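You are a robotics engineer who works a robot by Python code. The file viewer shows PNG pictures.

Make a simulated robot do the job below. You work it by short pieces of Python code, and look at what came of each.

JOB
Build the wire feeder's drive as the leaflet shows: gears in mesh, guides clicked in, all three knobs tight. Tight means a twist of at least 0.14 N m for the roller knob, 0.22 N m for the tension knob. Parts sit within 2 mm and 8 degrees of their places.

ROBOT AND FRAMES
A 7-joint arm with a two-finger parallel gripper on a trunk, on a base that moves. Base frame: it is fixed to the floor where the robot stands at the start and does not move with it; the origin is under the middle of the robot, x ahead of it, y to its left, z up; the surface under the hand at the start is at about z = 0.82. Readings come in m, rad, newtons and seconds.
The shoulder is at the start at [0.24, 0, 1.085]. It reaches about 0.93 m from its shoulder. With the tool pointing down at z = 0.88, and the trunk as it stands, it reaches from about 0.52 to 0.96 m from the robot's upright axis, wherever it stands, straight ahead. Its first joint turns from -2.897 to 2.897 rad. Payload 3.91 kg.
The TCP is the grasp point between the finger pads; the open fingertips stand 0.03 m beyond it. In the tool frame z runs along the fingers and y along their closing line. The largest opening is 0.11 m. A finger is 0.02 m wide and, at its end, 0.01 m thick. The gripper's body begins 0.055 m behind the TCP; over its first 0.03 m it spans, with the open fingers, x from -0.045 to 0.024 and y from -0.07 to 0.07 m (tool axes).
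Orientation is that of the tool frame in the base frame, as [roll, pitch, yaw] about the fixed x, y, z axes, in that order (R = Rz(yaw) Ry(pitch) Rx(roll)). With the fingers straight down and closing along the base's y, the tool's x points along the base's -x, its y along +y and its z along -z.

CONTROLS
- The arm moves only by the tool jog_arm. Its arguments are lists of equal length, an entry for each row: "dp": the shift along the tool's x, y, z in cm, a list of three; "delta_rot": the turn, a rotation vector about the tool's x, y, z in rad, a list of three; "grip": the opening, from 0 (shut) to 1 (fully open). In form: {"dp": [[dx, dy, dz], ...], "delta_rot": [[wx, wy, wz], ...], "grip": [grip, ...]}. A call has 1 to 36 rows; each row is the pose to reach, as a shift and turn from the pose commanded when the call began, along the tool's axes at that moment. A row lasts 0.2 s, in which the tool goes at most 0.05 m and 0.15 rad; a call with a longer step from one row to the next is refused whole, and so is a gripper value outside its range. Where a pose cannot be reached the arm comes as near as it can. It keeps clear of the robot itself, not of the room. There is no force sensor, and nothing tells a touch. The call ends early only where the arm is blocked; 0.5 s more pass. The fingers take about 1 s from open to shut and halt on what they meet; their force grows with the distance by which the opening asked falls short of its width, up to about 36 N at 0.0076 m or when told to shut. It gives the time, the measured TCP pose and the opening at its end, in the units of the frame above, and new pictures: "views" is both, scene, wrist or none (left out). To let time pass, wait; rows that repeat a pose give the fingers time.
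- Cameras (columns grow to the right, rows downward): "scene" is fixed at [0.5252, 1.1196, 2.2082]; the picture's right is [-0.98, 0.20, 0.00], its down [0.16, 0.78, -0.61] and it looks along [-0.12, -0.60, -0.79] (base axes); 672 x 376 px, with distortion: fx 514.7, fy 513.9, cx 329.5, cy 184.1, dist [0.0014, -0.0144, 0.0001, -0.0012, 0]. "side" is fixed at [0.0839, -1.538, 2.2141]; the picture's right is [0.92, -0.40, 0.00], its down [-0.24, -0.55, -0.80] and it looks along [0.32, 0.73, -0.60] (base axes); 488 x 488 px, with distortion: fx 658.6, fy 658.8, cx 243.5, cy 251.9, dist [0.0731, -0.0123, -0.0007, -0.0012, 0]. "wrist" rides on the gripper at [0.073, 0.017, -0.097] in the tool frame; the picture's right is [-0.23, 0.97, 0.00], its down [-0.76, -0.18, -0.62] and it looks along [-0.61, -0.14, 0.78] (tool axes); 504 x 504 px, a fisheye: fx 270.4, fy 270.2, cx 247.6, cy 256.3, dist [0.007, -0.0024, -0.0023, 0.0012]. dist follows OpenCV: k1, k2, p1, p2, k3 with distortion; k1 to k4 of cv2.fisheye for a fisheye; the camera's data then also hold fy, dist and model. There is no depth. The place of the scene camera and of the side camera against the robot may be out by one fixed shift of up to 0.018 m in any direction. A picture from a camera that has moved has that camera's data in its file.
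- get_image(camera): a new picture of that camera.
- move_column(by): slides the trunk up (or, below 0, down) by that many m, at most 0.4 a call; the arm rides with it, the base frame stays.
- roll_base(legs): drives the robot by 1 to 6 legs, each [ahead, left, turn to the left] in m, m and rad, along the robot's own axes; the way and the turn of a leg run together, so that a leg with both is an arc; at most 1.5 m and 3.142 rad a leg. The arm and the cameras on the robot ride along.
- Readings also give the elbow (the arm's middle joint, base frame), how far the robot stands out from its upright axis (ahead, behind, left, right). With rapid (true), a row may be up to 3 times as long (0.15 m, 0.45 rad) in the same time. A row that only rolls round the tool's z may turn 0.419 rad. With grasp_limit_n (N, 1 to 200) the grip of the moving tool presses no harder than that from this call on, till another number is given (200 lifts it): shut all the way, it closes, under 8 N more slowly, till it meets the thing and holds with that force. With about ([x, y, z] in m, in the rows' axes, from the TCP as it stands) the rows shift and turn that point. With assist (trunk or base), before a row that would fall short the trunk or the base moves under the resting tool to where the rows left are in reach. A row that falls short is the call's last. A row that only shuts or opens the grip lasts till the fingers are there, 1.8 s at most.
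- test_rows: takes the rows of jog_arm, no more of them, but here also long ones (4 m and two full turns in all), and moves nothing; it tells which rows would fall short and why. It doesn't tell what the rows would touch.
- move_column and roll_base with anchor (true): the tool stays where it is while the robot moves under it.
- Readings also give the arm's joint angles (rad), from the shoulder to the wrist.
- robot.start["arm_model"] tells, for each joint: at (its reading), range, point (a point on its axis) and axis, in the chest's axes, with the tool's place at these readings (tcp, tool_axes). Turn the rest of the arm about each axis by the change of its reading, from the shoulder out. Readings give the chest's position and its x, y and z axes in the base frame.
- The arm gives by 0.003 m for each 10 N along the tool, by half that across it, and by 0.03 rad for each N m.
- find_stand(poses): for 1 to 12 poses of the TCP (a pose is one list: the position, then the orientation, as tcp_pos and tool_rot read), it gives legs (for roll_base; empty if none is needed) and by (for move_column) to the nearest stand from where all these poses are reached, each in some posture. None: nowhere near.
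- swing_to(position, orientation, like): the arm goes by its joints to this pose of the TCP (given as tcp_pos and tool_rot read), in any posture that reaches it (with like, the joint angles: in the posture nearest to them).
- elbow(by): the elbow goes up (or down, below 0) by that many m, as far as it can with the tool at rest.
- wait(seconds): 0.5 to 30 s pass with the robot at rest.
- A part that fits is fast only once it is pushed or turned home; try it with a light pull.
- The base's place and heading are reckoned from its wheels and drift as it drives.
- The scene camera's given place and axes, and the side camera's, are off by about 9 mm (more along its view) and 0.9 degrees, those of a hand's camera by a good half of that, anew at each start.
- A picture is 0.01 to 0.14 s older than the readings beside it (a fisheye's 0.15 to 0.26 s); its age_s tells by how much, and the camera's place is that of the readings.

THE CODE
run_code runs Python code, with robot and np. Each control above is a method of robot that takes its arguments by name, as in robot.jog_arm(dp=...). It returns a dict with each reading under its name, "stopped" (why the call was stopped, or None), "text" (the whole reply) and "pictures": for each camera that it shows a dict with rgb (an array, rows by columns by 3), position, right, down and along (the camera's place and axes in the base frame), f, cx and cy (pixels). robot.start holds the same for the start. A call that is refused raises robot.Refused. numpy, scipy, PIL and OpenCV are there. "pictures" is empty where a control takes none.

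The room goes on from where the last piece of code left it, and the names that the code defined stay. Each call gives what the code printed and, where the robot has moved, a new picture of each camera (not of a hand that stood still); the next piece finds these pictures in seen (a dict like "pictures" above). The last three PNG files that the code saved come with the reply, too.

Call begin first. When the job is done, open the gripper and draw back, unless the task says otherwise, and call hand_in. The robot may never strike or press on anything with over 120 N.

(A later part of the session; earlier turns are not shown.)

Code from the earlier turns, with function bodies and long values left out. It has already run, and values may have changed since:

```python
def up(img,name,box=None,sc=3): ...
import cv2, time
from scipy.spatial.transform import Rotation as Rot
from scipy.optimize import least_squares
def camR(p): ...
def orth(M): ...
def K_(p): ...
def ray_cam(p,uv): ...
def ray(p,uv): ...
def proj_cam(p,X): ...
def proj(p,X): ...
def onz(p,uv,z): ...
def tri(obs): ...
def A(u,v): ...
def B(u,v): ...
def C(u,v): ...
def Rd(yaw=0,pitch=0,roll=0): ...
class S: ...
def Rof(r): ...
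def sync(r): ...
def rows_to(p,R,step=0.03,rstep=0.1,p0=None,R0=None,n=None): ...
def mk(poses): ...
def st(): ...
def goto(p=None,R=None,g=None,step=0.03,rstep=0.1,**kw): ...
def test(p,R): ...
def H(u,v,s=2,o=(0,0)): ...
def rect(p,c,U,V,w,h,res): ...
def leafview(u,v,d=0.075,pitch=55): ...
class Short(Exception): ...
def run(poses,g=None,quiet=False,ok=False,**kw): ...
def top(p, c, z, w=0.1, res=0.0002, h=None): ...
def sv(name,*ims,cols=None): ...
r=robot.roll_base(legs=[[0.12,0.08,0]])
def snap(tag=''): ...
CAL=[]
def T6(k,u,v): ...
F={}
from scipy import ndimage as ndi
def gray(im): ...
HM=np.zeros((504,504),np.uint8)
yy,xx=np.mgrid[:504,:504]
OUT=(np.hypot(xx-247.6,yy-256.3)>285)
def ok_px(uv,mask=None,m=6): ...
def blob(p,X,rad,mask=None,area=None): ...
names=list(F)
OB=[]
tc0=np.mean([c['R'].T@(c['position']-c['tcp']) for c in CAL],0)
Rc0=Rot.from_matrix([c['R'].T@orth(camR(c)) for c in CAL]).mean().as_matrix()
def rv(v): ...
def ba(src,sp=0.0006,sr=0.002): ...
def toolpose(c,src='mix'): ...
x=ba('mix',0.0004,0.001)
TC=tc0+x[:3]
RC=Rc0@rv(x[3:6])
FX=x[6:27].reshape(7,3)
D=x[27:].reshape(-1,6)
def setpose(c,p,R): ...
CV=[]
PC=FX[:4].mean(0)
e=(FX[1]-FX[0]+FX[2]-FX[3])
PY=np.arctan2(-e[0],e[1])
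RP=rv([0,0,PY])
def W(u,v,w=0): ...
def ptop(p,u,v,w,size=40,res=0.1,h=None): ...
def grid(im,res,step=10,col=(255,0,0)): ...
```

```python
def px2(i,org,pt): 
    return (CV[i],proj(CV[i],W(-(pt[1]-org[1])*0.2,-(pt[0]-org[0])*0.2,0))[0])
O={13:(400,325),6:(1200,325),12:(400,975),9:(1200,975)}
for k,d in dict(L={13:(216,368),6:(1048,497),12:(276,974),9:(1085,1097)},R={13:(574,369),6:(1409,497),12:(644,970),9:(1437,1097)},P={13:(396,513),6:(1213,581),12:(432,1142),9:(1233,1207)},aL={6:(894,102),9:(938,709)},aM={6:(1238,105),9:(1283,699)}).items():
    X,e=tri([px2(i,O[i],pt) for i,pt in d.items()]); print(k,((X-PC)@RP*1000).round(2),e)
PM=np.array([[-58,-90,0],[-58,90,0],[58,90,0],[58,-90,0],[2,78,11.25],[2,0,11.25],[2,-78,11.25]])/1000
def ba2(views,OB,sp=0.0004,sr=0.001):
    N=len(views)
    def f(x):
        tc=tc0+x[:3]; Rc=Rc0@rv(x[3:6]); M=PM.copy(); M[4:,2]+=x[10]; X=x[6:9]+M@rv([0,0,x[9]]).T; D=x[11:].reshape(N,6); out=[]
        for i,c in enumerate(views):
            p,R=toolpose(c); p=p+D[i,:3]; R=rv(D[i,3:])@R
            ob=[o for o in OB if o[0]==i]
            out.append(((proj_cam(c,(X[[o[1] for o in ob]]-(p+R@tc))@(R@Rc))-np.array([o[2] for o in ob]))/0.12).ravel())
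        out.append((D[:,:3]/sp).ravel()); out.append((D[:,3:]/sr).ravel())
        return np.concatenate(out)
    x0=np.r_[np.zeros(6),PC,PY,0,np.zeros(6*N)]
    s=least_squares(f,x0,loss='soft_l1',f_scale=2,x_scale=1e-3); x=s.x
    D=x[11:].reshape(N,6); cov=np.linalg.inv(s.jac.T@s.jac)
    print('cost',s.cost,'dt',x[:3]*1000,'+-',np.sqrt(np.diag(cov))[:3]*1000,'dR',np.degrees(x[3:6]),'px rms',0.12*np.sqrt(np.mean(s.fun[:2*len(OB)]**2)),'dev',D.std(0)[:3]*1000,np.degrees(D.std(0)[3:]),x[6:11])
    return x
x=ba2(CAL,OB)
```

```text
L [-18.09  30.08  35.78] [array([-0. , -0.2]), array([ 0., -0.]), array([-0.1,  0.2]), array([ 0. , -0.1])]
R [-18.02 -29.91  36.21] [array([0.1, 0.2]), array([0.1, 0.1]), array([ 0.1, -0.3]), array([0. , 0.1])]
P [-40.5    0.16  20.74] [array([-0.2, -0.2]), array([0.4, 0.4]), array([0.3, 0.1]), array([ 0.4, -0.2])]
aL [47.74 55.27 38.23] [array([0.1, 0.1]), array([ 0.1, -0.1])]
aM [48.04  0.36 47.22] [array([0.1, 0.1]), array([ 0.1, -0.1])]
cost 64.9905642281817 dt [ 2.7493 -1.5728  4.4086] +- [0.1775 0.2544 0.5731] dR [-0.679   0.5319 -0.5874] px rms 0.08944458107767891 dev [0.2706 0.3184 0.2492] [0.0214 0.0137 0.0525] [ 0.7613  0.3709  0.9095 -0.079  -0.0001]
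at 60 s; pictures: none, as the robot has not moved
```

```python
TC=tc0+x[:3]; RC=Rc0@rv(x[3:6]); PC=x[6:9].copy(); PY=x[9]; RP=rv([0,0,PY]); PM[4:,2]+=x[10]; D=x[11:].reshape(-1,6)
CV=[]
for c,d in zip(CAL,D):
    p,R=toolpose(c); CV.append(setpose(c,p+d[:3],rv(d[3:])@R))
def look(tag='',src='mix'):
    c=snap(tag); v=setpose(c,*toolpose(c,src)); v['raw']=c; return v
def intool(v):
    d=dict(v); d['position']=TC.copy(); d['right'],d['down'],d['along']=RC.T; return d
def grip(g,n=1,**kw):
    return run([(S.p,S.R)]*n,g,**kw)
FG=[]
for g in (0.4,0.2,0.0):
    grip(g); FG.append(look('fg'))
def crop(im,c,r,sc):
    c=np.round(c).astype(int); M=np.array([[sc,0,-(c[0]-r)*sc+(sc-1)/2],[0,sc,-(c[1]-r)*sc+(sc-1)/2]],float)
    return cv2.warpAffine(im,M,(int(2*r*sc),int(2*r*sc)),flags=cv2.INTER_CUBIC)
def draw(im,v,lines,c,r,sc,col=(0,255,0)):
    c=np.round(c).astype(int)
    for L in lines:
        uv=(proj(v,L)-(c-r))*sc+(sc-1)/2
        cv2.polylines(im,[np.round(uv*16).astype(np.int32)],False,col,1,cv2.LINE_AA,4)
    return im
def seg(a,b,n=8): return np.linspace(a,b,n)
def fing(gap,hw=0.01):
    L=[]
    for s in (1,-1):
        y=s*gap/2; y2=s*(gap/2+0.01)
        for xx in (hw,-hw): L.append(seg([xx,y,-0.03],[xx,y,0.03]))
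        L.append(seg([hw,y2,0.01],[hw,y2,0.03])); L.append(seg([hw,y,0.03],[hw,y2,0.03])); L.append(seg([hw,y,0.03],[-hw,y,0.03]))
        L.append(seg([hw,y,0.0],[-hw,y,0.0]))
    return L
ims=[]
for v in [CV[-1]]+FG:
    r_=170 if v['gap']>0.1 else 85; sc_=340/r_
    ims.append(draw(crop(v['rgb'],(250,240),r_,sc_),intool(v),fing(v['gap']),(250,240),r_,sc_))
sv('a.png',*ims,cols=2)
```

```text
t61 tcp [0.7995 0.419  1.1211] err mm [-0.5 -1.   1.1] deg [-0.21 -0.11  0.15] gap 0.0439 q [ 0.1   1.93 -1.42  1.42 -1.24  1.76 -1.77]
t63 tcp [0.7995 0.419  1.1211] err mm [-0.5 -1.   1.1] deg [-0.21 -0.11  0.15] gap 0.0221 q [ 0.1   1.93 -1.42  1.42 -1.24  1.76 -1.77]
t64 tcp [0.7995 0.419  1.1211] err mm [-0.5 -1.   1.1] deg [-0.21 -0.11  0.15] gap 0.0001 q [ 0.1   1.93 -1.42  1.42 -1.24  1.76 -1.77]
at 65 s; pictures: scene, wrist, side, a.png
```

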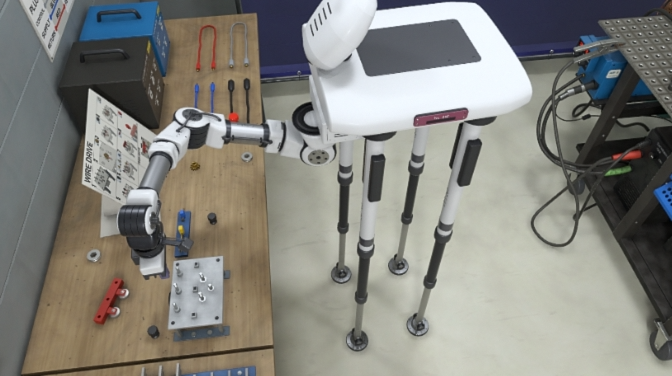

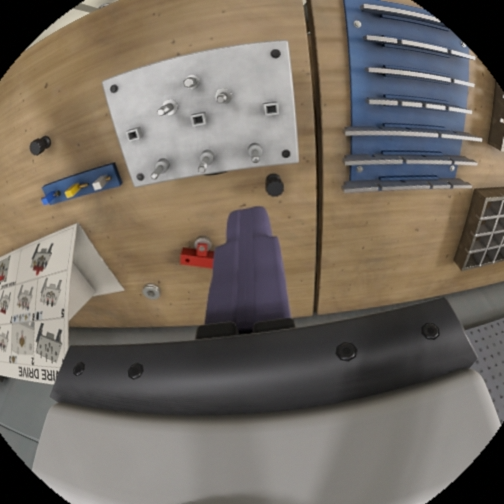

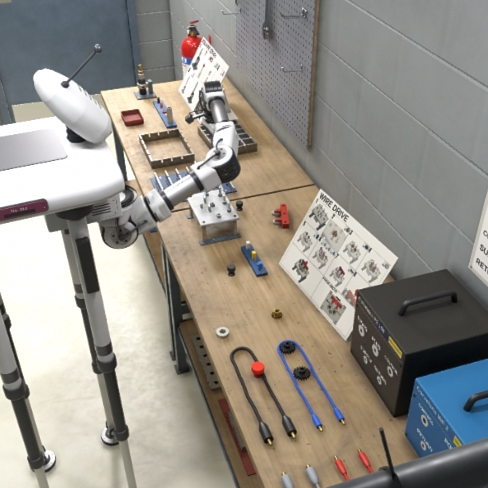

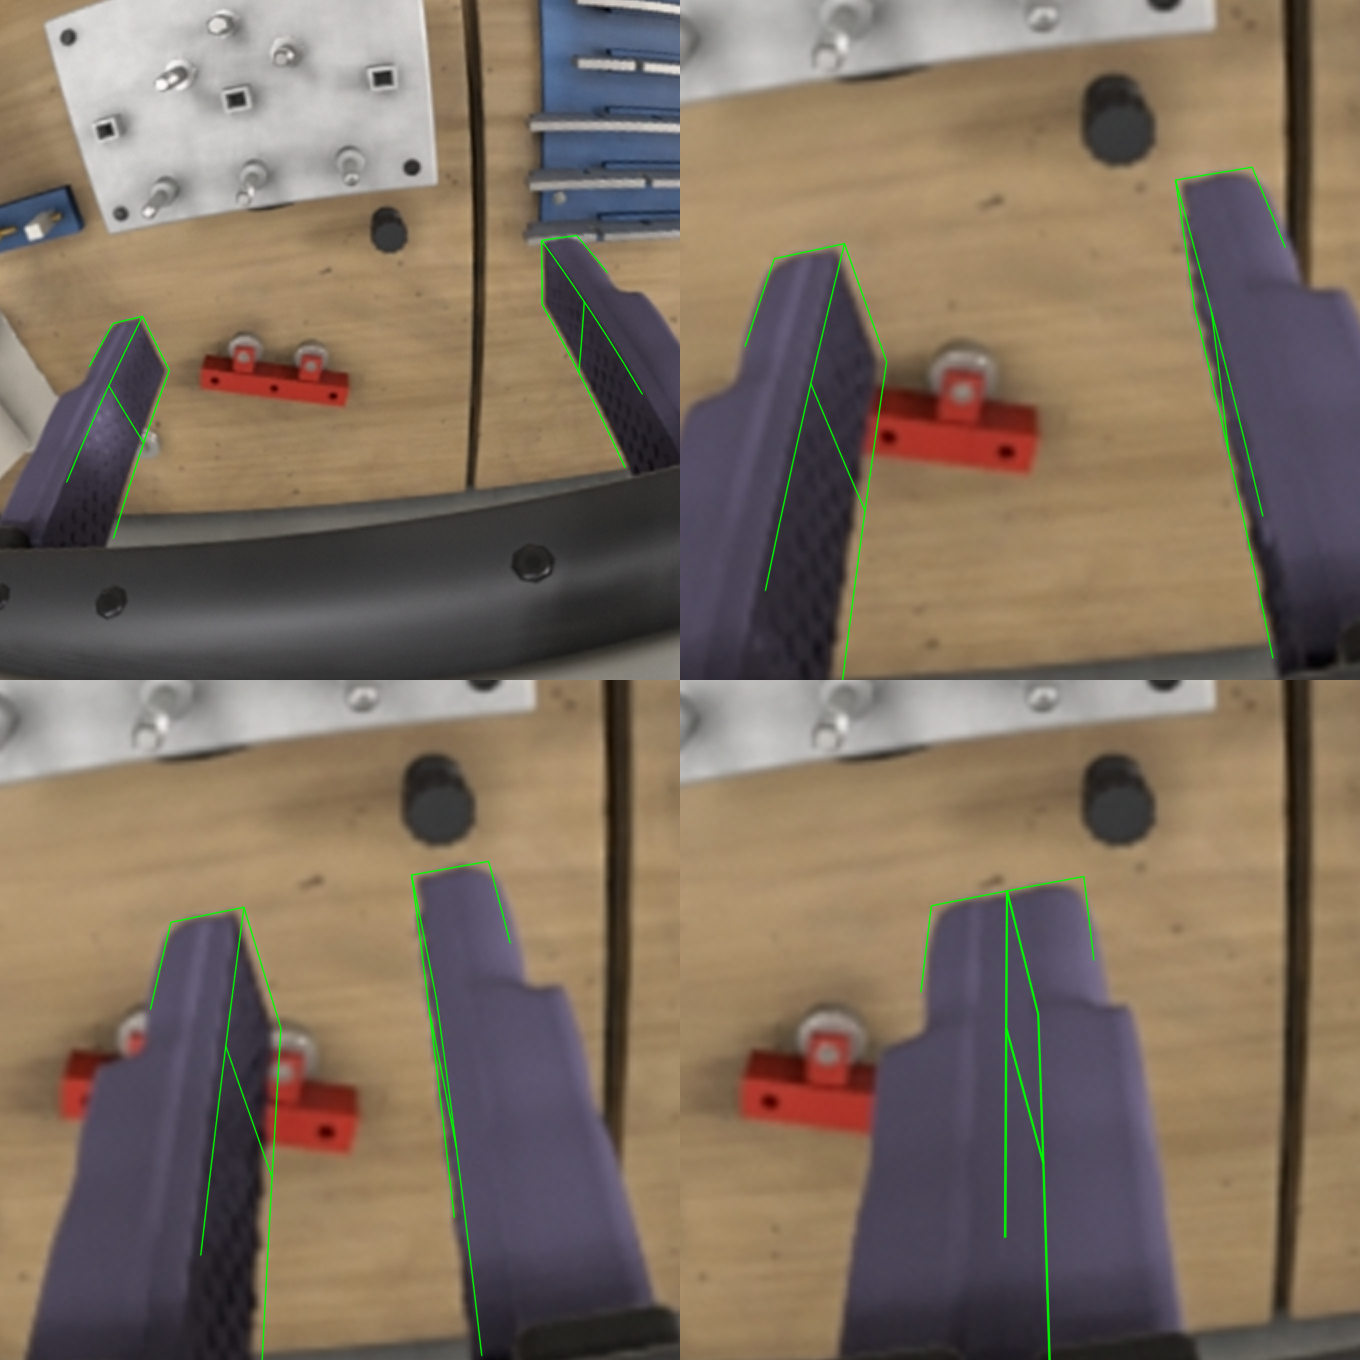

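```python
def looks(c,z,yaws,off=0.025,tag=''):
    out=[]
    for y in yaws:
        R=Rd(y,0); goto(np.array([c[0],c[1],z])-R[:,0]*off,R,rstep=0.14,quiet=True); out.append(look(tag)); st()
    return out
goto([0.74,0.1,1.08],Rd(0,0),g=1.0,quiet=True)
goto([0.77,-0.16,1.0],quiet=True)
VP=looks([0.77,-0.165],0.895,[0,-90,-180],0.03)
sv('a.png',*[grid(top(v,[0.77,-0.165],0.83,0.07,0.00014),0.14) for v in VP])
sv('b.png',*[v['rgb'] for v in VP])
```

```text
t72 tcp [ 0.7998 -0.1659  0.8941] err mm [-0.2 -0.9 -0.9] deg [-0.15 -0.17  0.02] gap 0.1096 q [ 1.41  1.54 -1.59  1.8  -1.61  1.56 -2.76]
t75 tcp [ 0.77   -0.1953  0.8951] err mm [ 0.  -0.3  0.1] deg [ 0.   -0.26  0.24] gap 0.1096 q [ 1.51  1.52 -1.58  1.83 -1.62  1.57 -1.25]
t78 tcp [ 0.7397 -0.1634  0.8951] err mm [-0.3  1.6  0.1] deg [-0.03 -0.29  0.11] gap 0.1096 q [ 1.57  1.49 -1.57  1.99 -1.65  1.6   0.41]
at 78 s; pictures: scene, wrist, side, a.png, b.png
```

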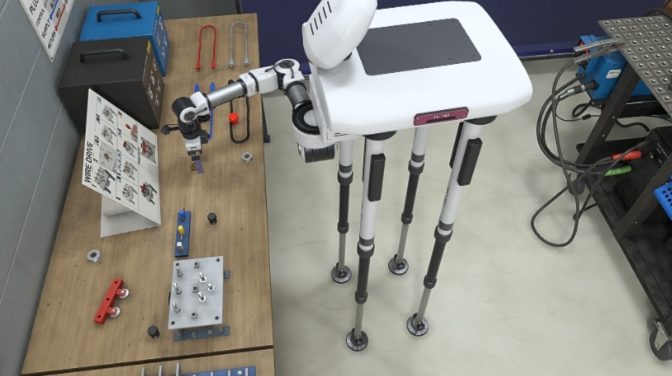

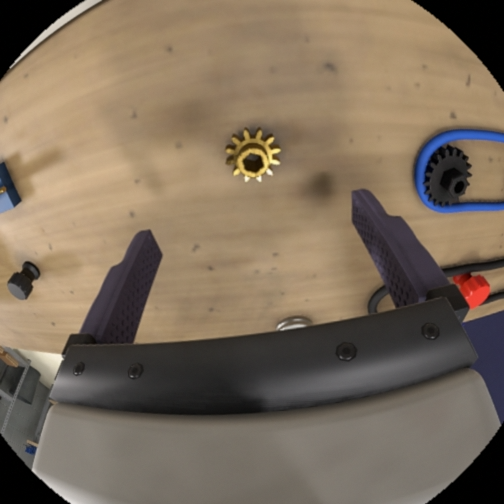

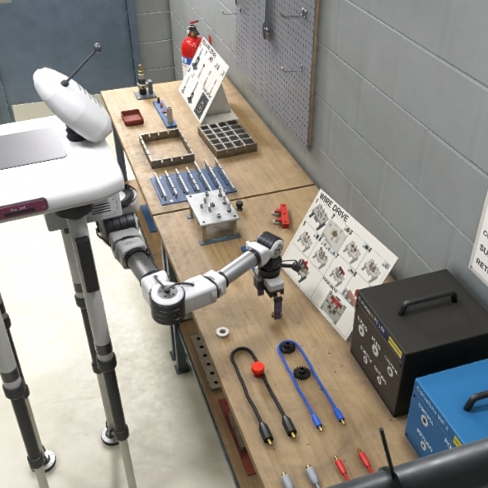

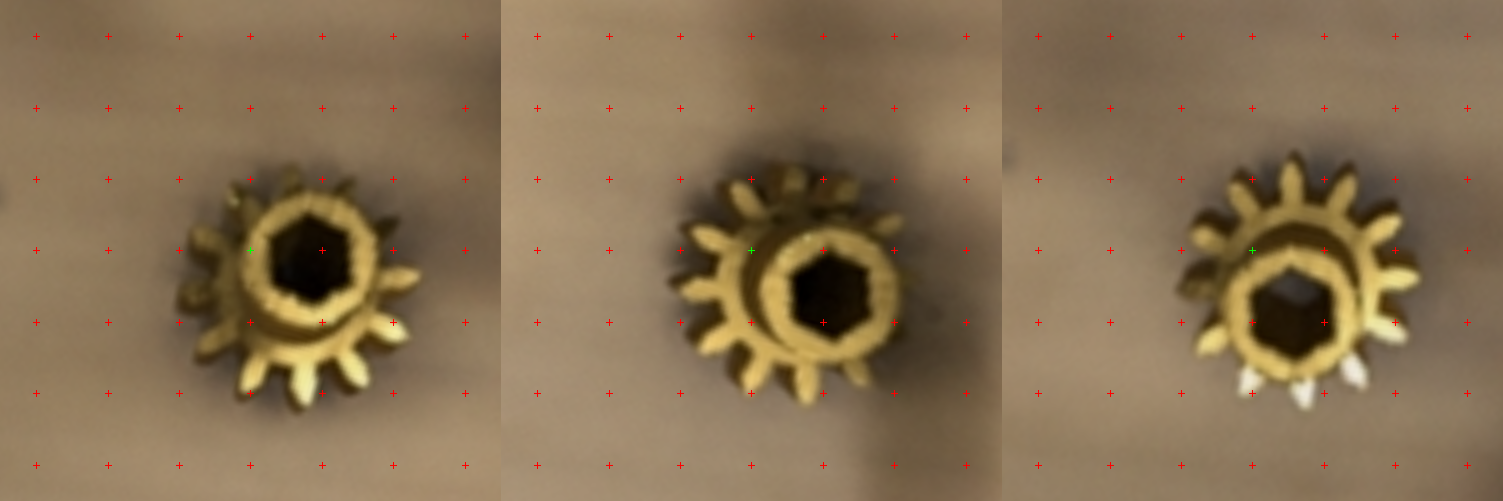

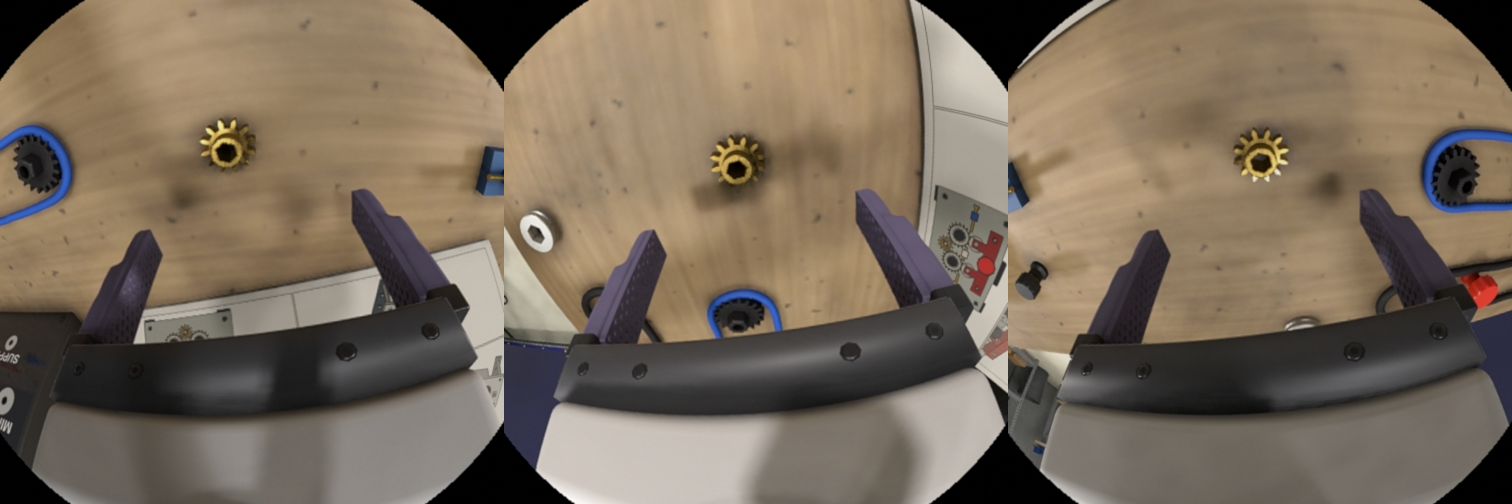

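```python
def tp(views,c,z,w,res,pts,n=None):
    # pts: pixel picks in a side-by-side sheet of top() tiles
    n=n or len(np.arange(-w/2,w/2,res)); obs=[]
    for v,pt in zip(views,pts):
        if pt is None: continue
        x=pt[0]%n; y=pt[1]%n
        obs.append((v,proj(v,[c[0]-(y*res-w/2),c[1]-(x*res-w/2),z])[0]))
    return tri(obs)
a=(VP,[0.77,-0.165],0.83,0.07,0.00014)
print('hub',tp(*a,[(309,258),(831,294),(1293,314)]))
print('tooth bottom',tp(*a,[(305,405),(807,403),(1304,407)]))
print('tooth',tp(*a,[(243,393),(745,391),(1241,395)]))
print('tooth r',tp(*a,[(420,276),None,(1420,277)]))
def planez(views,c,w,zs,res=0.0005,hp=6):
    sc=[]
    for z in zs:
        G=[];Ms=[]
        for v in views:
            g=gray(top(v,c,z,w,res)); g=ndi.gaussian_filter(g,1)-ndi.gaussian_filter(g,hp); G.append(np.clip(g,-6,6))
            vv=dict(v); vv['rgb']=((HM==0)&~OUT).astype(np.uint8)*255; Ms.append(ndi.binary_erosion(top(vv,c,z,w,res)>250,iterations=8))
        s=[]
        for i in range(len(G)):
            for j in range(i):
                m=Ms[i]&Ms[j]; s.append(np.corrcoef(G[i][m],G[j][m])[0,1])
        sc.append(s)
    return np.array(sc)
zs=np.arange(0.812,0.83,0.001); print(np.c_[zs,planez(VP,[0.71,-0.13],0.08,zs)])
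```

```text
hub (array([ 0.7654, -0.1715,  0.8426]), [array([-0.1,  0.3]), array([-0.3, -0.2]), array([ 0.2, -0. ])])
tooth bottom (array([ 0.7484, -0.1725,  0.8306]), [array([0.2, 0.3]), array([-0.5, -0. ]), array([ 0.3, -0.2])])
tooth (array([ 0.7501, -0.1638,  0.8307]), [array([0.3, 0.4]), array([-0.6, -0.1]), array([ 0.4, -0.2])])
tooth r (array([ 0.7663, -0.1886,  0.8304]), [array([ 0.2, -0. ]), array([0.2, 0. ])])
[[ 0.812   0.0612  0.0099  0.1862]
 [ 0.813   0.1396  0.034   0.245 ]
 [ 0.814   0.2311  0.0706  0.3107]
 [ 0.815   0.3321  0.1324  0.385 ]
 [ 0.816   0.4353  0.2187  0.4623]
 [ 0.817   0.5395  0.329   0.5394]
 [ 0.818   0.6286  0.4524  0.6202]
 [ 0.819   0.7     0.5653  0.6949]
 [ 0.82    0.7394  0.6468  0.7632]
 [ 0.821   0.7408  0.6723  0.8236]
 [ 0.822   0.6968  0.6242  0.8663]
 [ 0.823   0.6176  0.5119  0.8848]
 [ 0.824   0.511   0.36    0.8757]
 [ 0.825   0.3849  0.1852  0.8444]
 [ 0.826   0.2575  0.0224  0.7938]
 [ 0.827   0.1327 -0.1133  0.7279]
 [ 0.828   0.0195 -0.2079  0.65  ]
 [ 0.829  -0.0794 -0.2619  0.5645]]
at 78 s; pictures: none, as the robot has not moved
```

```python
ims=[grid(ptop(CV[i],-40.5,0,20.7,20,0.06),0.06,5) for i in (0,1,3,4,5,6,7,8,9,11,12,13)]
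sv('a.png',*ims,cols=4)
```

```text
at 78 s; pictures: a.png
```

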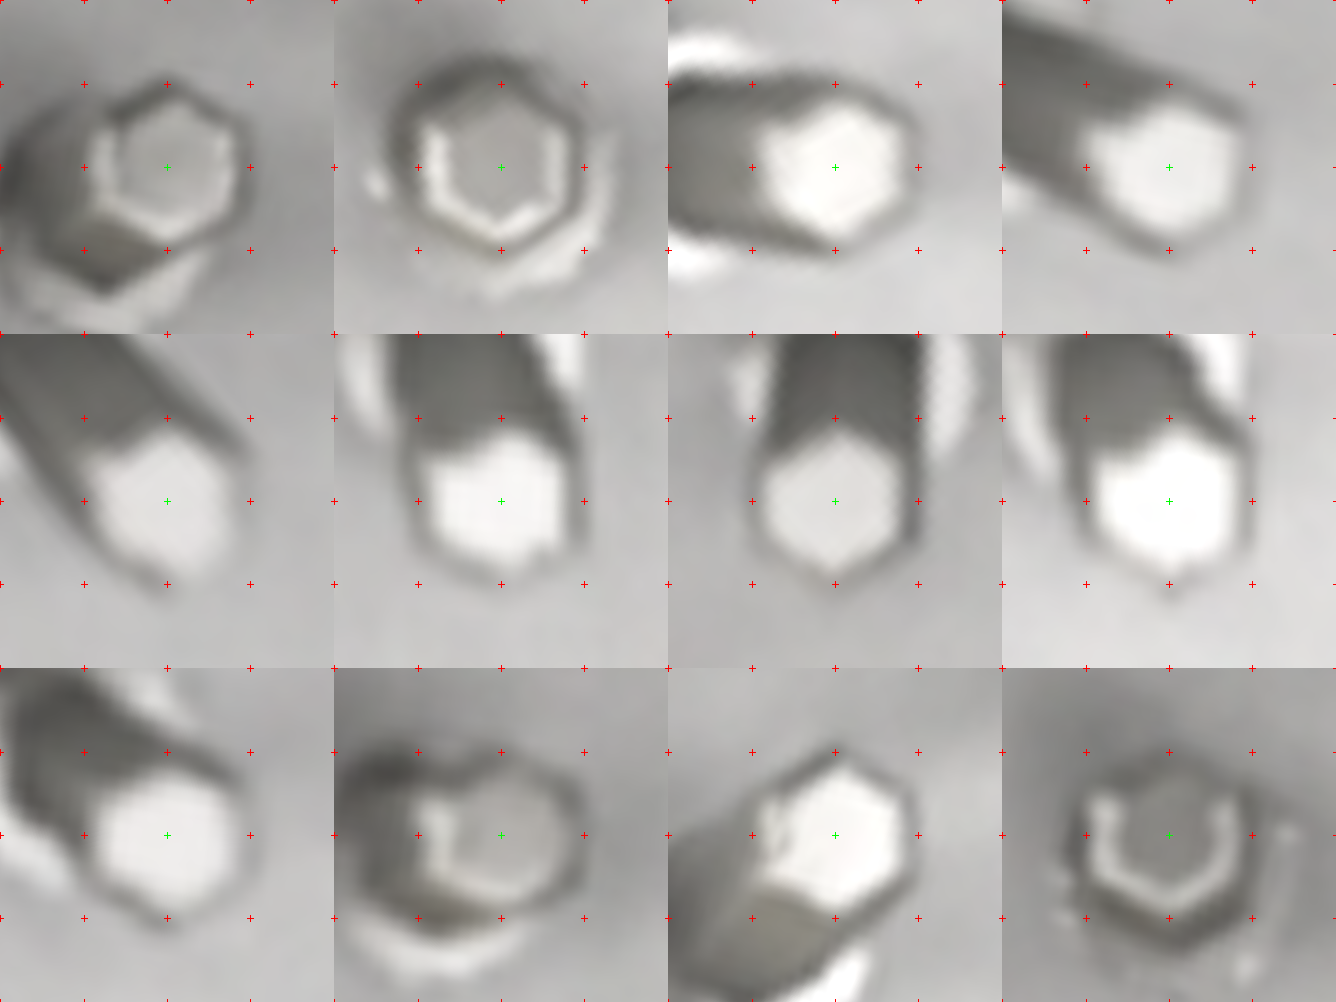

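```python
def circ(c,r,R=np.eye(3),n=48,ph=0):
    a=np.linspace(0,2*np.pi,n+1)+ph; return np.array(c)+(np.c_[np.cos(a),np.sin(a),0*a]*r)@R.T
def hexa(c,af,ph,R=np.eye(3)): return circ(c,af/np.sqrt(3),R,6,ph)
def ttop(v,z,w=0.06,res=0.0001,c=(0,0)):
    # view in the tool frame at depth z; picture up = tool -x (base +x at yaw 0), left = tool +y
    return rect(intool(v),[c[0],c[1],z],[0,-1,0],[1,0,0],w,w,res)
pin=np.array([0.7654,-0.1715])
goto([pin[0],pin[1],0.90],Rd(3.2,0),g=0.32,rstep=0.14,quiet=True)
goto([pin[0],pin[1],0.8625],step=0.015); v=look()
sv('a.png',grid(ttop(v,v['tp'][2]-0.8426),0.1,5),crop(v['rgb'],(250,230),60,5))
print(v['tp'])
```

```text
STOPPED None time: 83.3
tcp_pos: [0.7644, -0.1716, 0.8974]
tool_rot: [3.14, 0.002, -2.716]
finger_gap: 0.0347
joint angles: [1.44, 1.1, -1.239, 1.901, -1.948, 2.004, 3.014]
elbow: [0.4384, -0.2363, 0.9634]
out of reach, approached as far as the arm can: row 21 (row 21: joint 6, 7 at its end (1 is at the shoulder); short by 0.001 m and 0.105 rad)
joints allow a turn about the tool's z of: [0.0, -6.109]
trunk travel left (down, up): [-0.632, 0.05]
robot x, y, heading: [0.1165, 0.0851, -0.003]
stands out: [0.691, 0.34, 0.34, 0.392]
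chest position: [0.2603, 0.0816, 1.1164]
chest axes: [[1.0, 0.0005, -0.0001], [-0.0005, 1.0, 0.0], [0.0001, 0.0, 1.0]]
Traceback (most recent call last):
  File "code22", line 9, in <module>
    goto([pin[0],pin[1],0.90],Rd(3.2,0),g=0.32,rstep=0.14,quiet=True)
    ~~~~^^^^^^^^^^^^^^^^^^^^^^^^^^^^^^^^^^^^^^^^^^^^^^^^^^^^^^^^^^^^^
  File "code3", line 36, in goto
    return run(rows_to(p,R,step,rstep),g,**kw)
  File "code9", line 12, in run
    raise Short()
Short
at 83 s; pictures: scene, wrist, side
```

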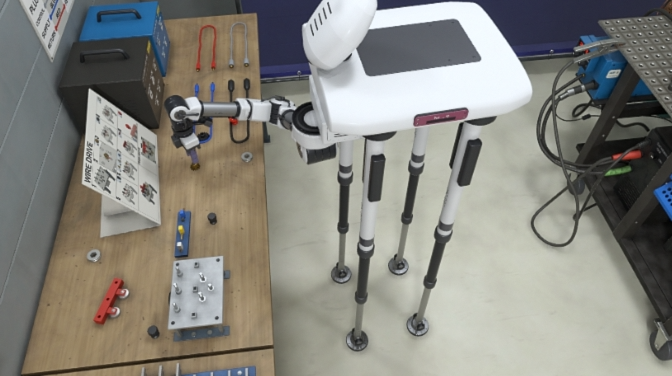

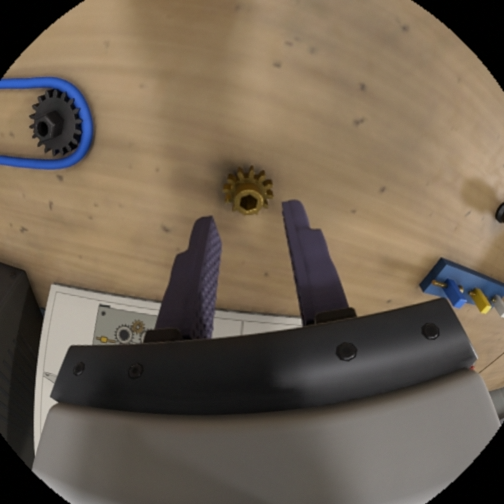

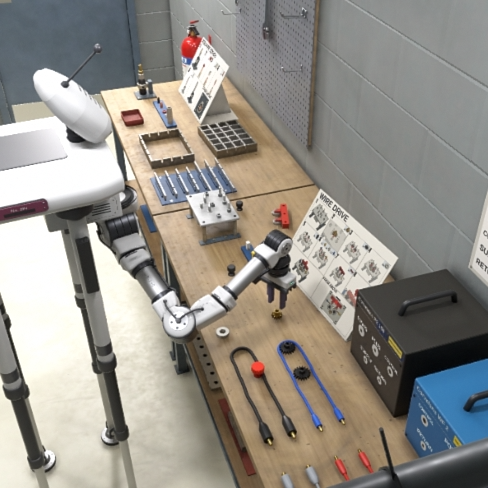

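```python
def yawof(R): return np.degrees(np.arctan2(-R[1,0],-R[0,0]))
S.yaw=yawof(S.R)-360; print(S.yaw)
def rows_y(p,yaw,step=0.03,ystep=8,p0=None,y0=None,n=None):
    p0=S.p if p0 is None else p0; y0=S.yaw if y0 is None else y0; p=np.array(p,float)
    if n is None: n=max(1,int(np.ceil(np.linalg.norm(p-p0)/step-1e-6)),int(np.ceil(abs(yaw-y0)/ystep-1e-6)))
    return [(p0+(p-p0)*i/n,S.T@Rd(y0+(yaw-y0)*i/n)) for i in range(1,n+1)]
S.T=np.eye(3)
def mv(p=None,yaw=None,g=None,step=0.03,ystep=8,**kw):
    p=S.p if p is None else np.array(p,float); yaw=S.yaw if yaw is None else yaw
    rows=rows_y(p,yaw,step,ystep); y0=S.yaw; n=len(rows); q=kw.pop('quiet',False)
    for i in range(0,n,18):
        try: r=run(rows[i:i+18],g,quiet=True,**kw)
        except Short:
            ym=y0+(yaw-y0)*min(n,i+9)/n; S.yaw=ym+((yawof(S.R)-ym+180)%360-180); raise
    S.yaw=yaw
    if not q: st()
    return r
mv([pin[0],pin[1],0.96])
r=robot.elbow(by=0.2); print(r['text']); S.r=r
```

```text
-335.6153371575316
STOPPED None time: 83.8
tcp_pos: [0.7641, -0.1724, 0.9072]
tool_rot: [3.14, 0.002, -2.707]
finger_gap: 0.0347
joint angles: [1.431, 1.115, -1.223, 1.897, -1.929, 2.016, 3.009]
elbow: [0.438, -0.2376, 0.9673]
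out of reach, approached as far as the arm can: row 1 (row 1: joint 6, 7 at its end (1 is at the shoulder); short by 0.011 m and 0.0 rad)
joints allow a turn about the tool's z of: [0.0, -5.934]
trunk travel left (down, up): [-0.632, 0.05]
robot x, y, heading: [0.1165, 0.0851, -0.003]
stands out: [0.691, 0.34, 0.34, 0.393]
chest position: [0.2601, 0.0816, 1.1165]
chest axes: [[1.0, 0.0005, 0.0001], [-0.0005, 1.0, 0.0], [-0.0001, 0.0, 1.0]]
Traceback (most recent call last):
  File "code23", line 19, in <module>
    mv([pin[0],pin[1],0.96])
    ~~^^^^^^^^^^^^^^^^^^^^^^
  File "code23", line 13, in mv
    try: r=run(rows[i:i+18],g,quiet=True,**kw)
           ~~~^^^^^^^^^^^^^^^^^^^^^^^^^^^^^^^^
  File "code9", line 12, in run
    raise Short()
Short
at 84 s; pictures: scene, wrist, side
```

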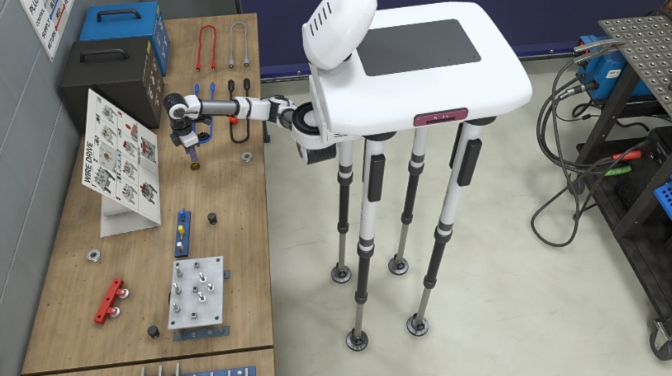

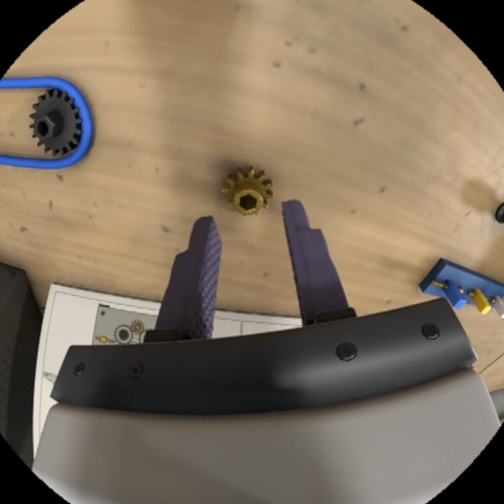

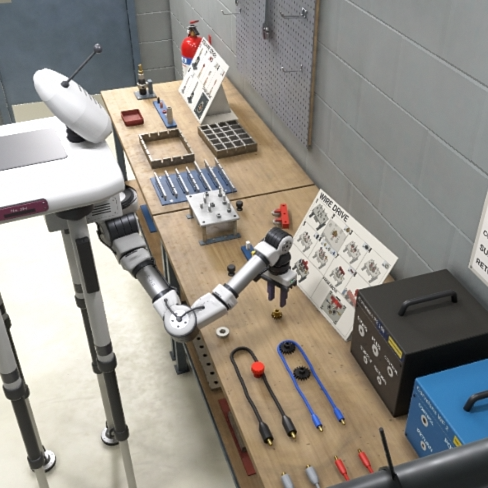

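```python
print(S.yaw)
mv(None,S.yaw+40)
r=robot.elbow(by=0.2); print(r['text']); S.r=r; st()
```

```text
-335.09967514191385
t85 tcp [ 0.7639 -0.174   0.9086] err mm [-0.2 -1.6  1.4] deg [-0.19  0.13  0.11] gap 0.0347 q [ 1.51  1.43 -1.48  1.9  -1.68  1.71  2.39]
time: 86.5
tcp_pos: [0.7634, -0.1745, 0.9087]
tool_rot: [-3.141, 0.004, -2.011]
finger_gap: 0.0347
joint angles: [1.515, 1.478, -1.517, 1.899, -1.639, 1.649, 2.391]
elbow: [0.4187, -0.2748, 1.0854]
trunk travel left (down, up): [-0.632, 0.05]
robot x, y, heading: [0.1165, 0.0851, -0.003]
stands out: [0.703, 0.34, 0.34, 0.421]
chest position: [0.2606, 0.081, 1.1186]
chest axes: [[1.0, 0.0005, 0.0], [-0.0005, 1.0, 0.0], [0.0, 0.0, 1.0]]
t86 tcp [ 0.7634 -0.1745  0.9087] err mm [-0.7 -2.1  1.5] deg [ 0.19 -0.13 -0.12] gap 0.0347 q [ 1.52  1.48 -1.52  1.9  -1.64  1.65  2.39]
at 87 s; pictures: scene, wrist, side
```

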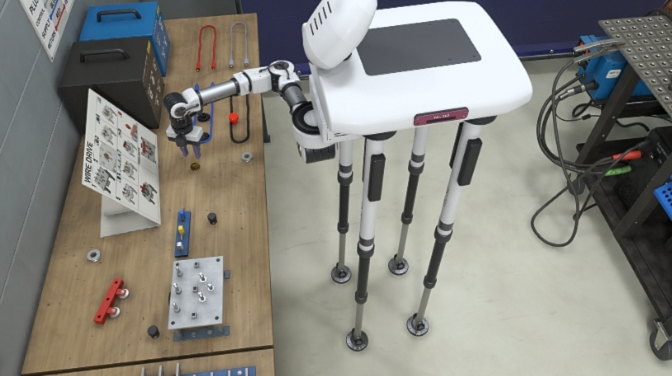

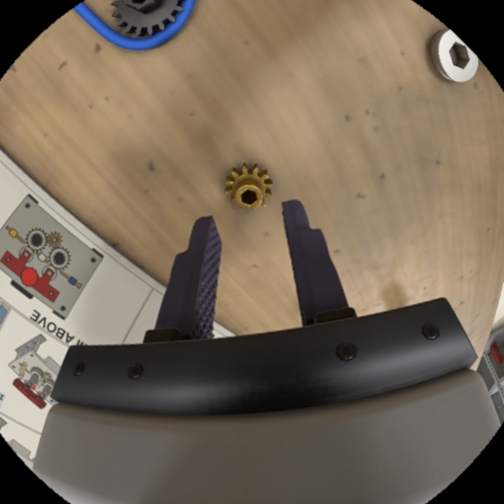

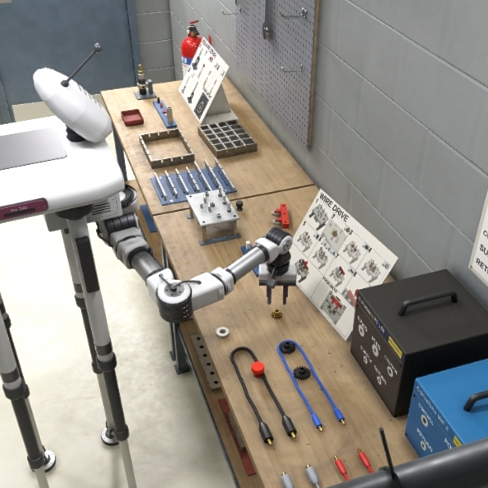

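```python
def rezero(views):
    dp=np.mean([toolpose(v['raw'],'meas')[0]-v['cp'] for v in views],0)
    dr=np.mean([Rot.from_matrix(toolpose(v['raw'],'meas')[1]@v['cR'].T).as_rotvec() for v in views],0)
    print('rezero',dp*1000,np.degrees(dr)); S.p=S.p+dp; S.R=rv(dr)@S.R
VV=[]
for y in (-240,-180,-120,-60,3.2):
    mv([pin[0],pin[1],0.90],y,ystep=8); VV.append(look(src='meas'))
rezero(VV)
sv('a.png',*[grid(top(v,pin,0.8426,0.04,0.00014),0.14,5) for v in VV])
mv([pin[0],pin[1],0.8625],step=0.015); v=look()
sv('b.png',grid(ttop(v,v['tp'][2]-0.8426),0.1,5),crop(v['rgb'],(250,230),60,5))
print(v['tp'])
```

```text
t88 tcp [ 0.7651 -0.1721  0.9017] err mm [-0.3 -0.6  1.7] deg [ 0.15 -0.15  0.3 ] gap 0.0347 q [ 1.51  1.5  -1.55  1.9  -1.63  1.61  1.43]
t91 tcp [ 0.7652 -0.1719  0.9015] err mm [-0.2 -0.4  1.5] deg [0.03 0.06 0.06] gap 0.0347 q [ 1.51  1.52 -1.57  1.89 -1.61  1.59  0.38]
t93 tcp [ 0.765  -0.1723  0.9016] err mm [-0.4 -0.8  1.6] deg [ 0.   -0.11 -0.01] gap 0.0347 q [ 1.51  1.52 -1.58  1.89 -1.62  1.57 -0.66]
t96 tcp [ 0.7653 -0.1734  0.9018] err mm [-0.1 -1.9  1.8] deg [ 0.07 -0.13 -0.08] gap 0.0347 q [ 1.51  1.52 -1.6   1.9  -1.62  1.56 -1.71]
t98 tcp [ 0.7653 -0.173   0.9013] err mm [-0.1 -1.5  1.3] deg [ 0.16 -0.22  0.21] gap 0.0347 q [ 1.51  1.55 -1.61  1.89 -1.6   1.54 -2.82]
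rezero [-0.0416 -1.3779  0.8967] [ 0.0455 -0.1032 -0.0046]
t100 tcp [ 0.7647 -0.1728  0.8628] err mm [-0.7 -1.3  0.3] deg [ 0.05 -0.23  0.04] gap 0.0347 q [ 1.51  1.5  -1.68  1.89 -1.66  1.49 -2.81]
[ 0.7645 -0.1726  0.8628]
at 100 s; pictures: scene, wrist, side, a.png, b.png
```

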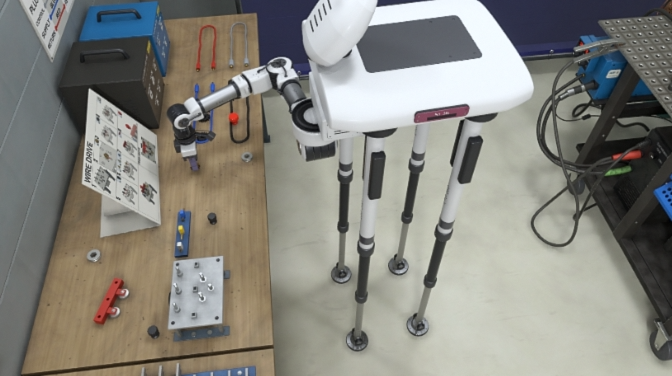

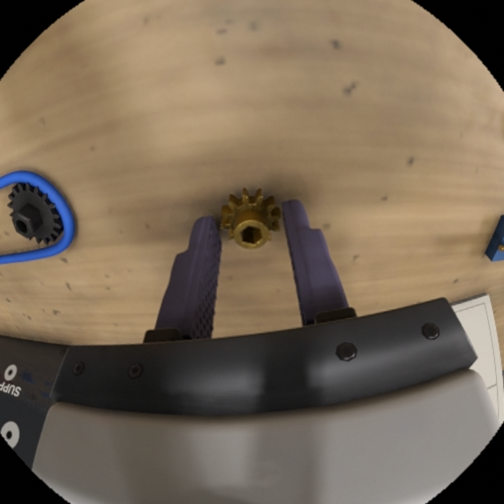

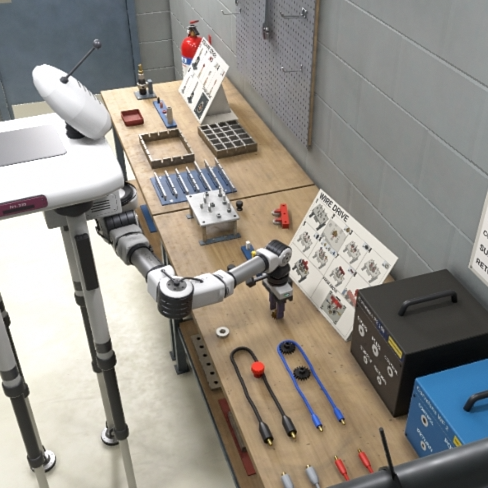

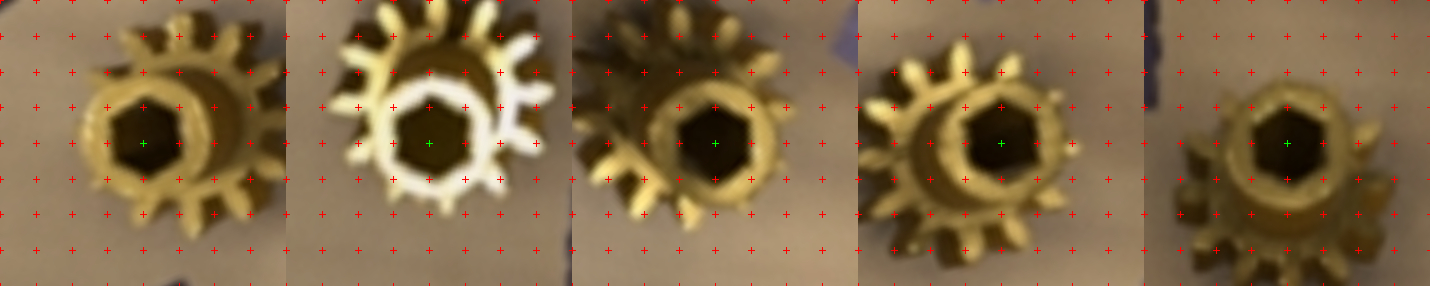

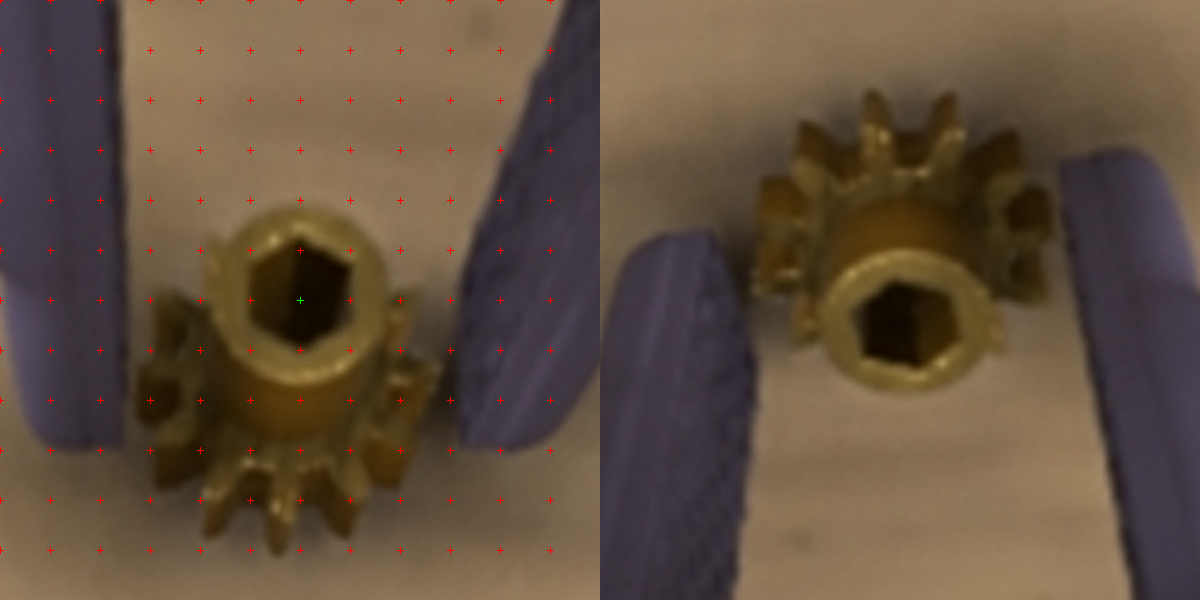

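```python
grip(0.2); grip(0.0); v0=look()
mv(S.p+[0,0,0.03],step=0.015); v1=look()
dz=v0['tp'][2]-0.8426; print(dz)
sv('a.png',grid(ttop(v0,dz,0.05),0.1,5),grid(ttop(v1,dz,0.05),0.1,5),grid(ttop(v1,dz+0.012,0.05),0.1,5))
```

```text
t101 tcp [ 0.7647 -0.1727  0.863 ] err mm [-0.7 -1.2  0.5] deg [ 0.05 -0.23  0.04] gap 0.022 q [ 1.51  1.5  -1.68  1.89 -1.66  1.49 -2.81]
t102 tcp [ 0.7647 -0.1727  0.863 ] err mm [-0.7 -1.2  0.5] deg [ 0.05 -0.23  0.04] gap 0.0166 q [ 1.51  1.5  -1.68  1.89 -1.66  1.49 -2.81]
t103 tcp [ 0.7628 -0.1717  0.8932] err mm [-2.6 -0.2  0.7] deg [ 0.05 -0.23  0.1 ] gap 0.0166 q [ 1.51  1.55 -1.63  1.9  -1.61  1.52 -2.81]
0.020168695567566508
at 104 s; pictures: scene, wrist, side, a.png
```

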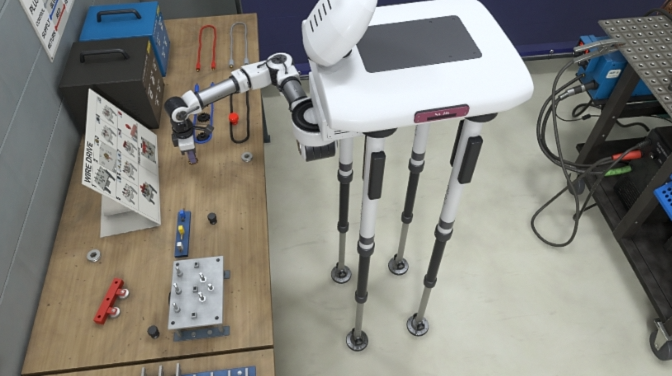

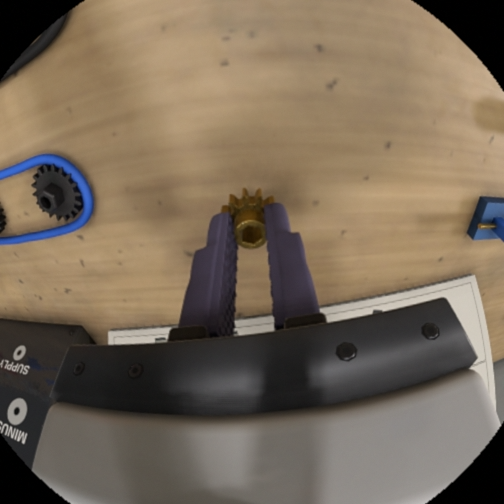

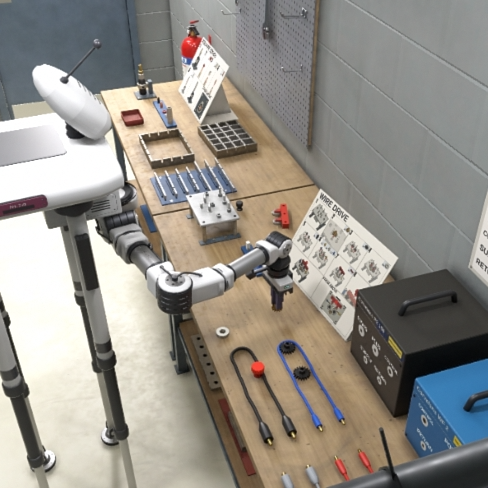

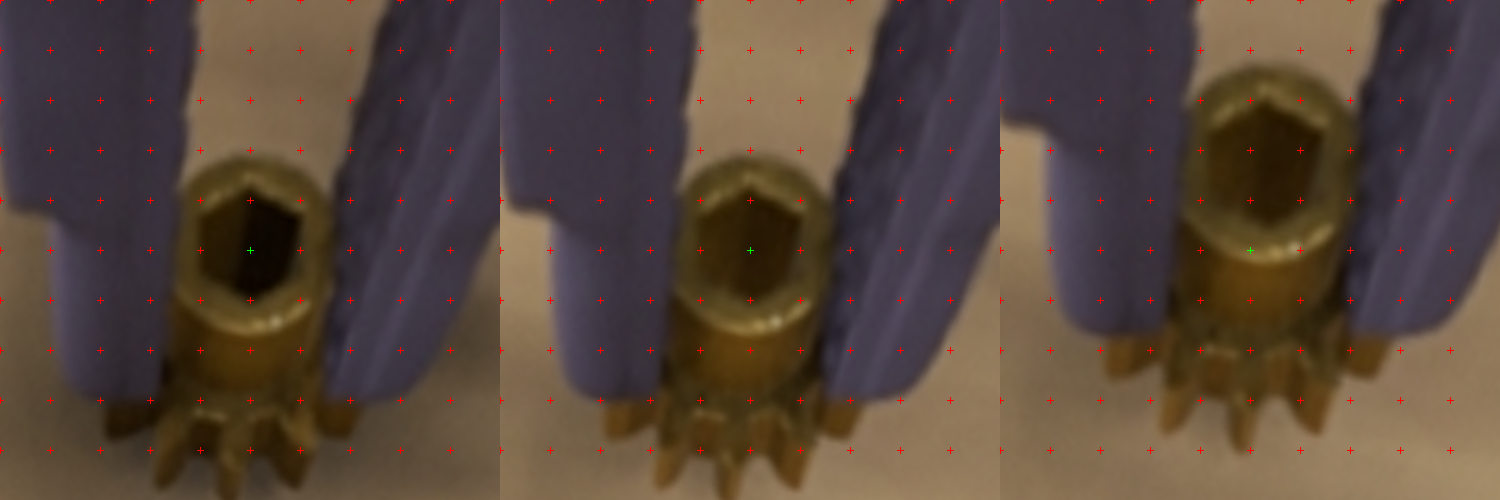

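```python
def handmask(gap,extra=None):
    m=np.zeros((504,504),np.uint8); vt=intool(CV[0])
    cv2.fillPoly(m,[np.array([(0,504),(30,440),(48,395),(62,340),(142,336),(250,326),(390,302),(452,292),(482,360),(504,400),(504,504)],np.int32)],1)
    for s in (1,-1):
        for (t,z0,z1) in ((0.011,0.0,0.031),(0.0155,-0.03,0.001),(0.02,-0.055,-0.03)):
            P=np.array([[x,s*(gap/2+y),z] for x in (-0.0105,0.0105) for y in (-0.0005,t) for z in (z0,z1)])
            cv2.fillConvexPoly(m,cv2.convexHull(np.round(proj(vt,P)).astype(np.int32)),1)
    for P in (extra or []):
        cv2.fillConvexPoly(m,cv2.convexHull(np.round(proj(vt,P)).astype(np.int32)),1)
    return m
S.held=None; S.use=list(range(7))
def locate(v,sp=0.0006,sr=0.0015,verbose=True,use=None):
    m=handmask(v['gap'],S.held); p0,R0=v['tp'],v['tR']; X=PC+PM@RP.T; w=v
    for it in range(2):
        ob=[]
        for j in (use or S.use):
            b=blob(w,X[j],0.0052,m,area=(62,100))
            if b: ob.append((j,b[0]))
        if len(ob)<2: print('locate: too few',len(ob)); v['nb']=len(ob); return v
        J=[o[0] for o in ob]; U=np.array([o[1] for o in ob]); sg=np.array([0.12 if j<4 else 0.18 for j in J])[:,None]
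        def f(x):
            p=p0+x[:3]; R=rv(x[3:])@R0
            return np.r_[((proj_cam(v,(X[J]-(p+R@TC))@(R@RC))-U)/sg).ravel(),x[:3]/sp,x[3:]/sr]
        s=least_squares(f,np.zeros(6),loss='soft_l1',f_scale=2,x_scale=1e-3)
        w=setpose(v,p0+s.x[:3],rv(s.x[3:])@R0)
    w['nb']=len(ob); w['ob']=ob
    if verbose: print('  loc',J,'res px',np.abs(s.fun[:2*len(J)].reshape(-1,2)*sg).max().round(2),'true-cmd',((w['tp']-v['cp'])*1000).round(2),np.degrees(Rot.from_matrix(w['tR']@v['cR'].T).as_rotvec()).round(2))
    return w
def inplate(v,pt):
    return (v['tp']+v['tR']@np.array(pt)/1000-PC)@RP*1000
def pyaw(v): return (yawof(v['tR'])-np.degrees(PY)+180)%360-180
def LL(pt=None,**kw):
    v=locate(look(src='meas'),**kw)
    if pt is not None: print('  part at',inplate(v,pt).round(2),'yaw %.2f'%pyaw(v),'tilt',np.degrees(v['tR'][:2,2]).round(2))
    return v
def cyl(c,r,z0,z1): return np.r_[circ([c[0],c[1],z0],r,n=12),circ([c[0],c[1],z1],r,n=12)]
PYd=np.degrees(PY)
pt=np.array([-0.55,0,41.9]); S.held=[cyl((0,0),0.019,0.03,0.043)]
def tcp_for(uvw,pt,yaw): return W(*uvw)-Rd(yaw)@np.array(pt)/1000
mv([0.74,-0.1,1.03],0,quiet=True)
mv([0.72,0.3,1.03],PYd,quiet=True,step=0.04)
mv(tcp_for((-40.5,0,45),pt,PYd),PYd); v=LL(pt)
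mv(tcp_for((-40.5,0,27),pt,PYd),PYd,step=0.01); v=LL(pt)
up(v['rgb'],'a.png',(100,100,400,340),4)
```

```text
t109 tcp [0.718  0.3747 0.9958] err mm [-2.4  0.5 -0.6] deg [-0.37  0.09 -0.09] gap 0.0 q [ 0.29  1.86 -1.57  1.92 -1.3   1.48 -1.44]
  loc [0, 1, 2, 3, 4, 6] res px 0.37 true-cmd [-2.18  0.87 -1.59] [-0.2   0.01  0.02]
  part at [-42.74   0.55  43.41] yaw 0.02 tilt [-0.01 -0.2 ]
t110 tcp [0.7188 0.3738 0.9773] err mm [-1.6 -0.4 -1.1] deg [-0.27 -0.04 -0.03] gap 0.0 q [ 0.29  1.84 -1.6   1.93 -1.33  1.45 -1.44]
  loc [0, 1, 2, 3, 4, 6] res px 0.22 true-cmd [-0.51  0.05 -0.73] [-0.22  0.02  0.02]
  part at [-41.02  -0.15  26.27] yaw 0.02 tilt [-0.02 -0.22]
at 111 s; pictures: scene, wrist, side, a.png
```

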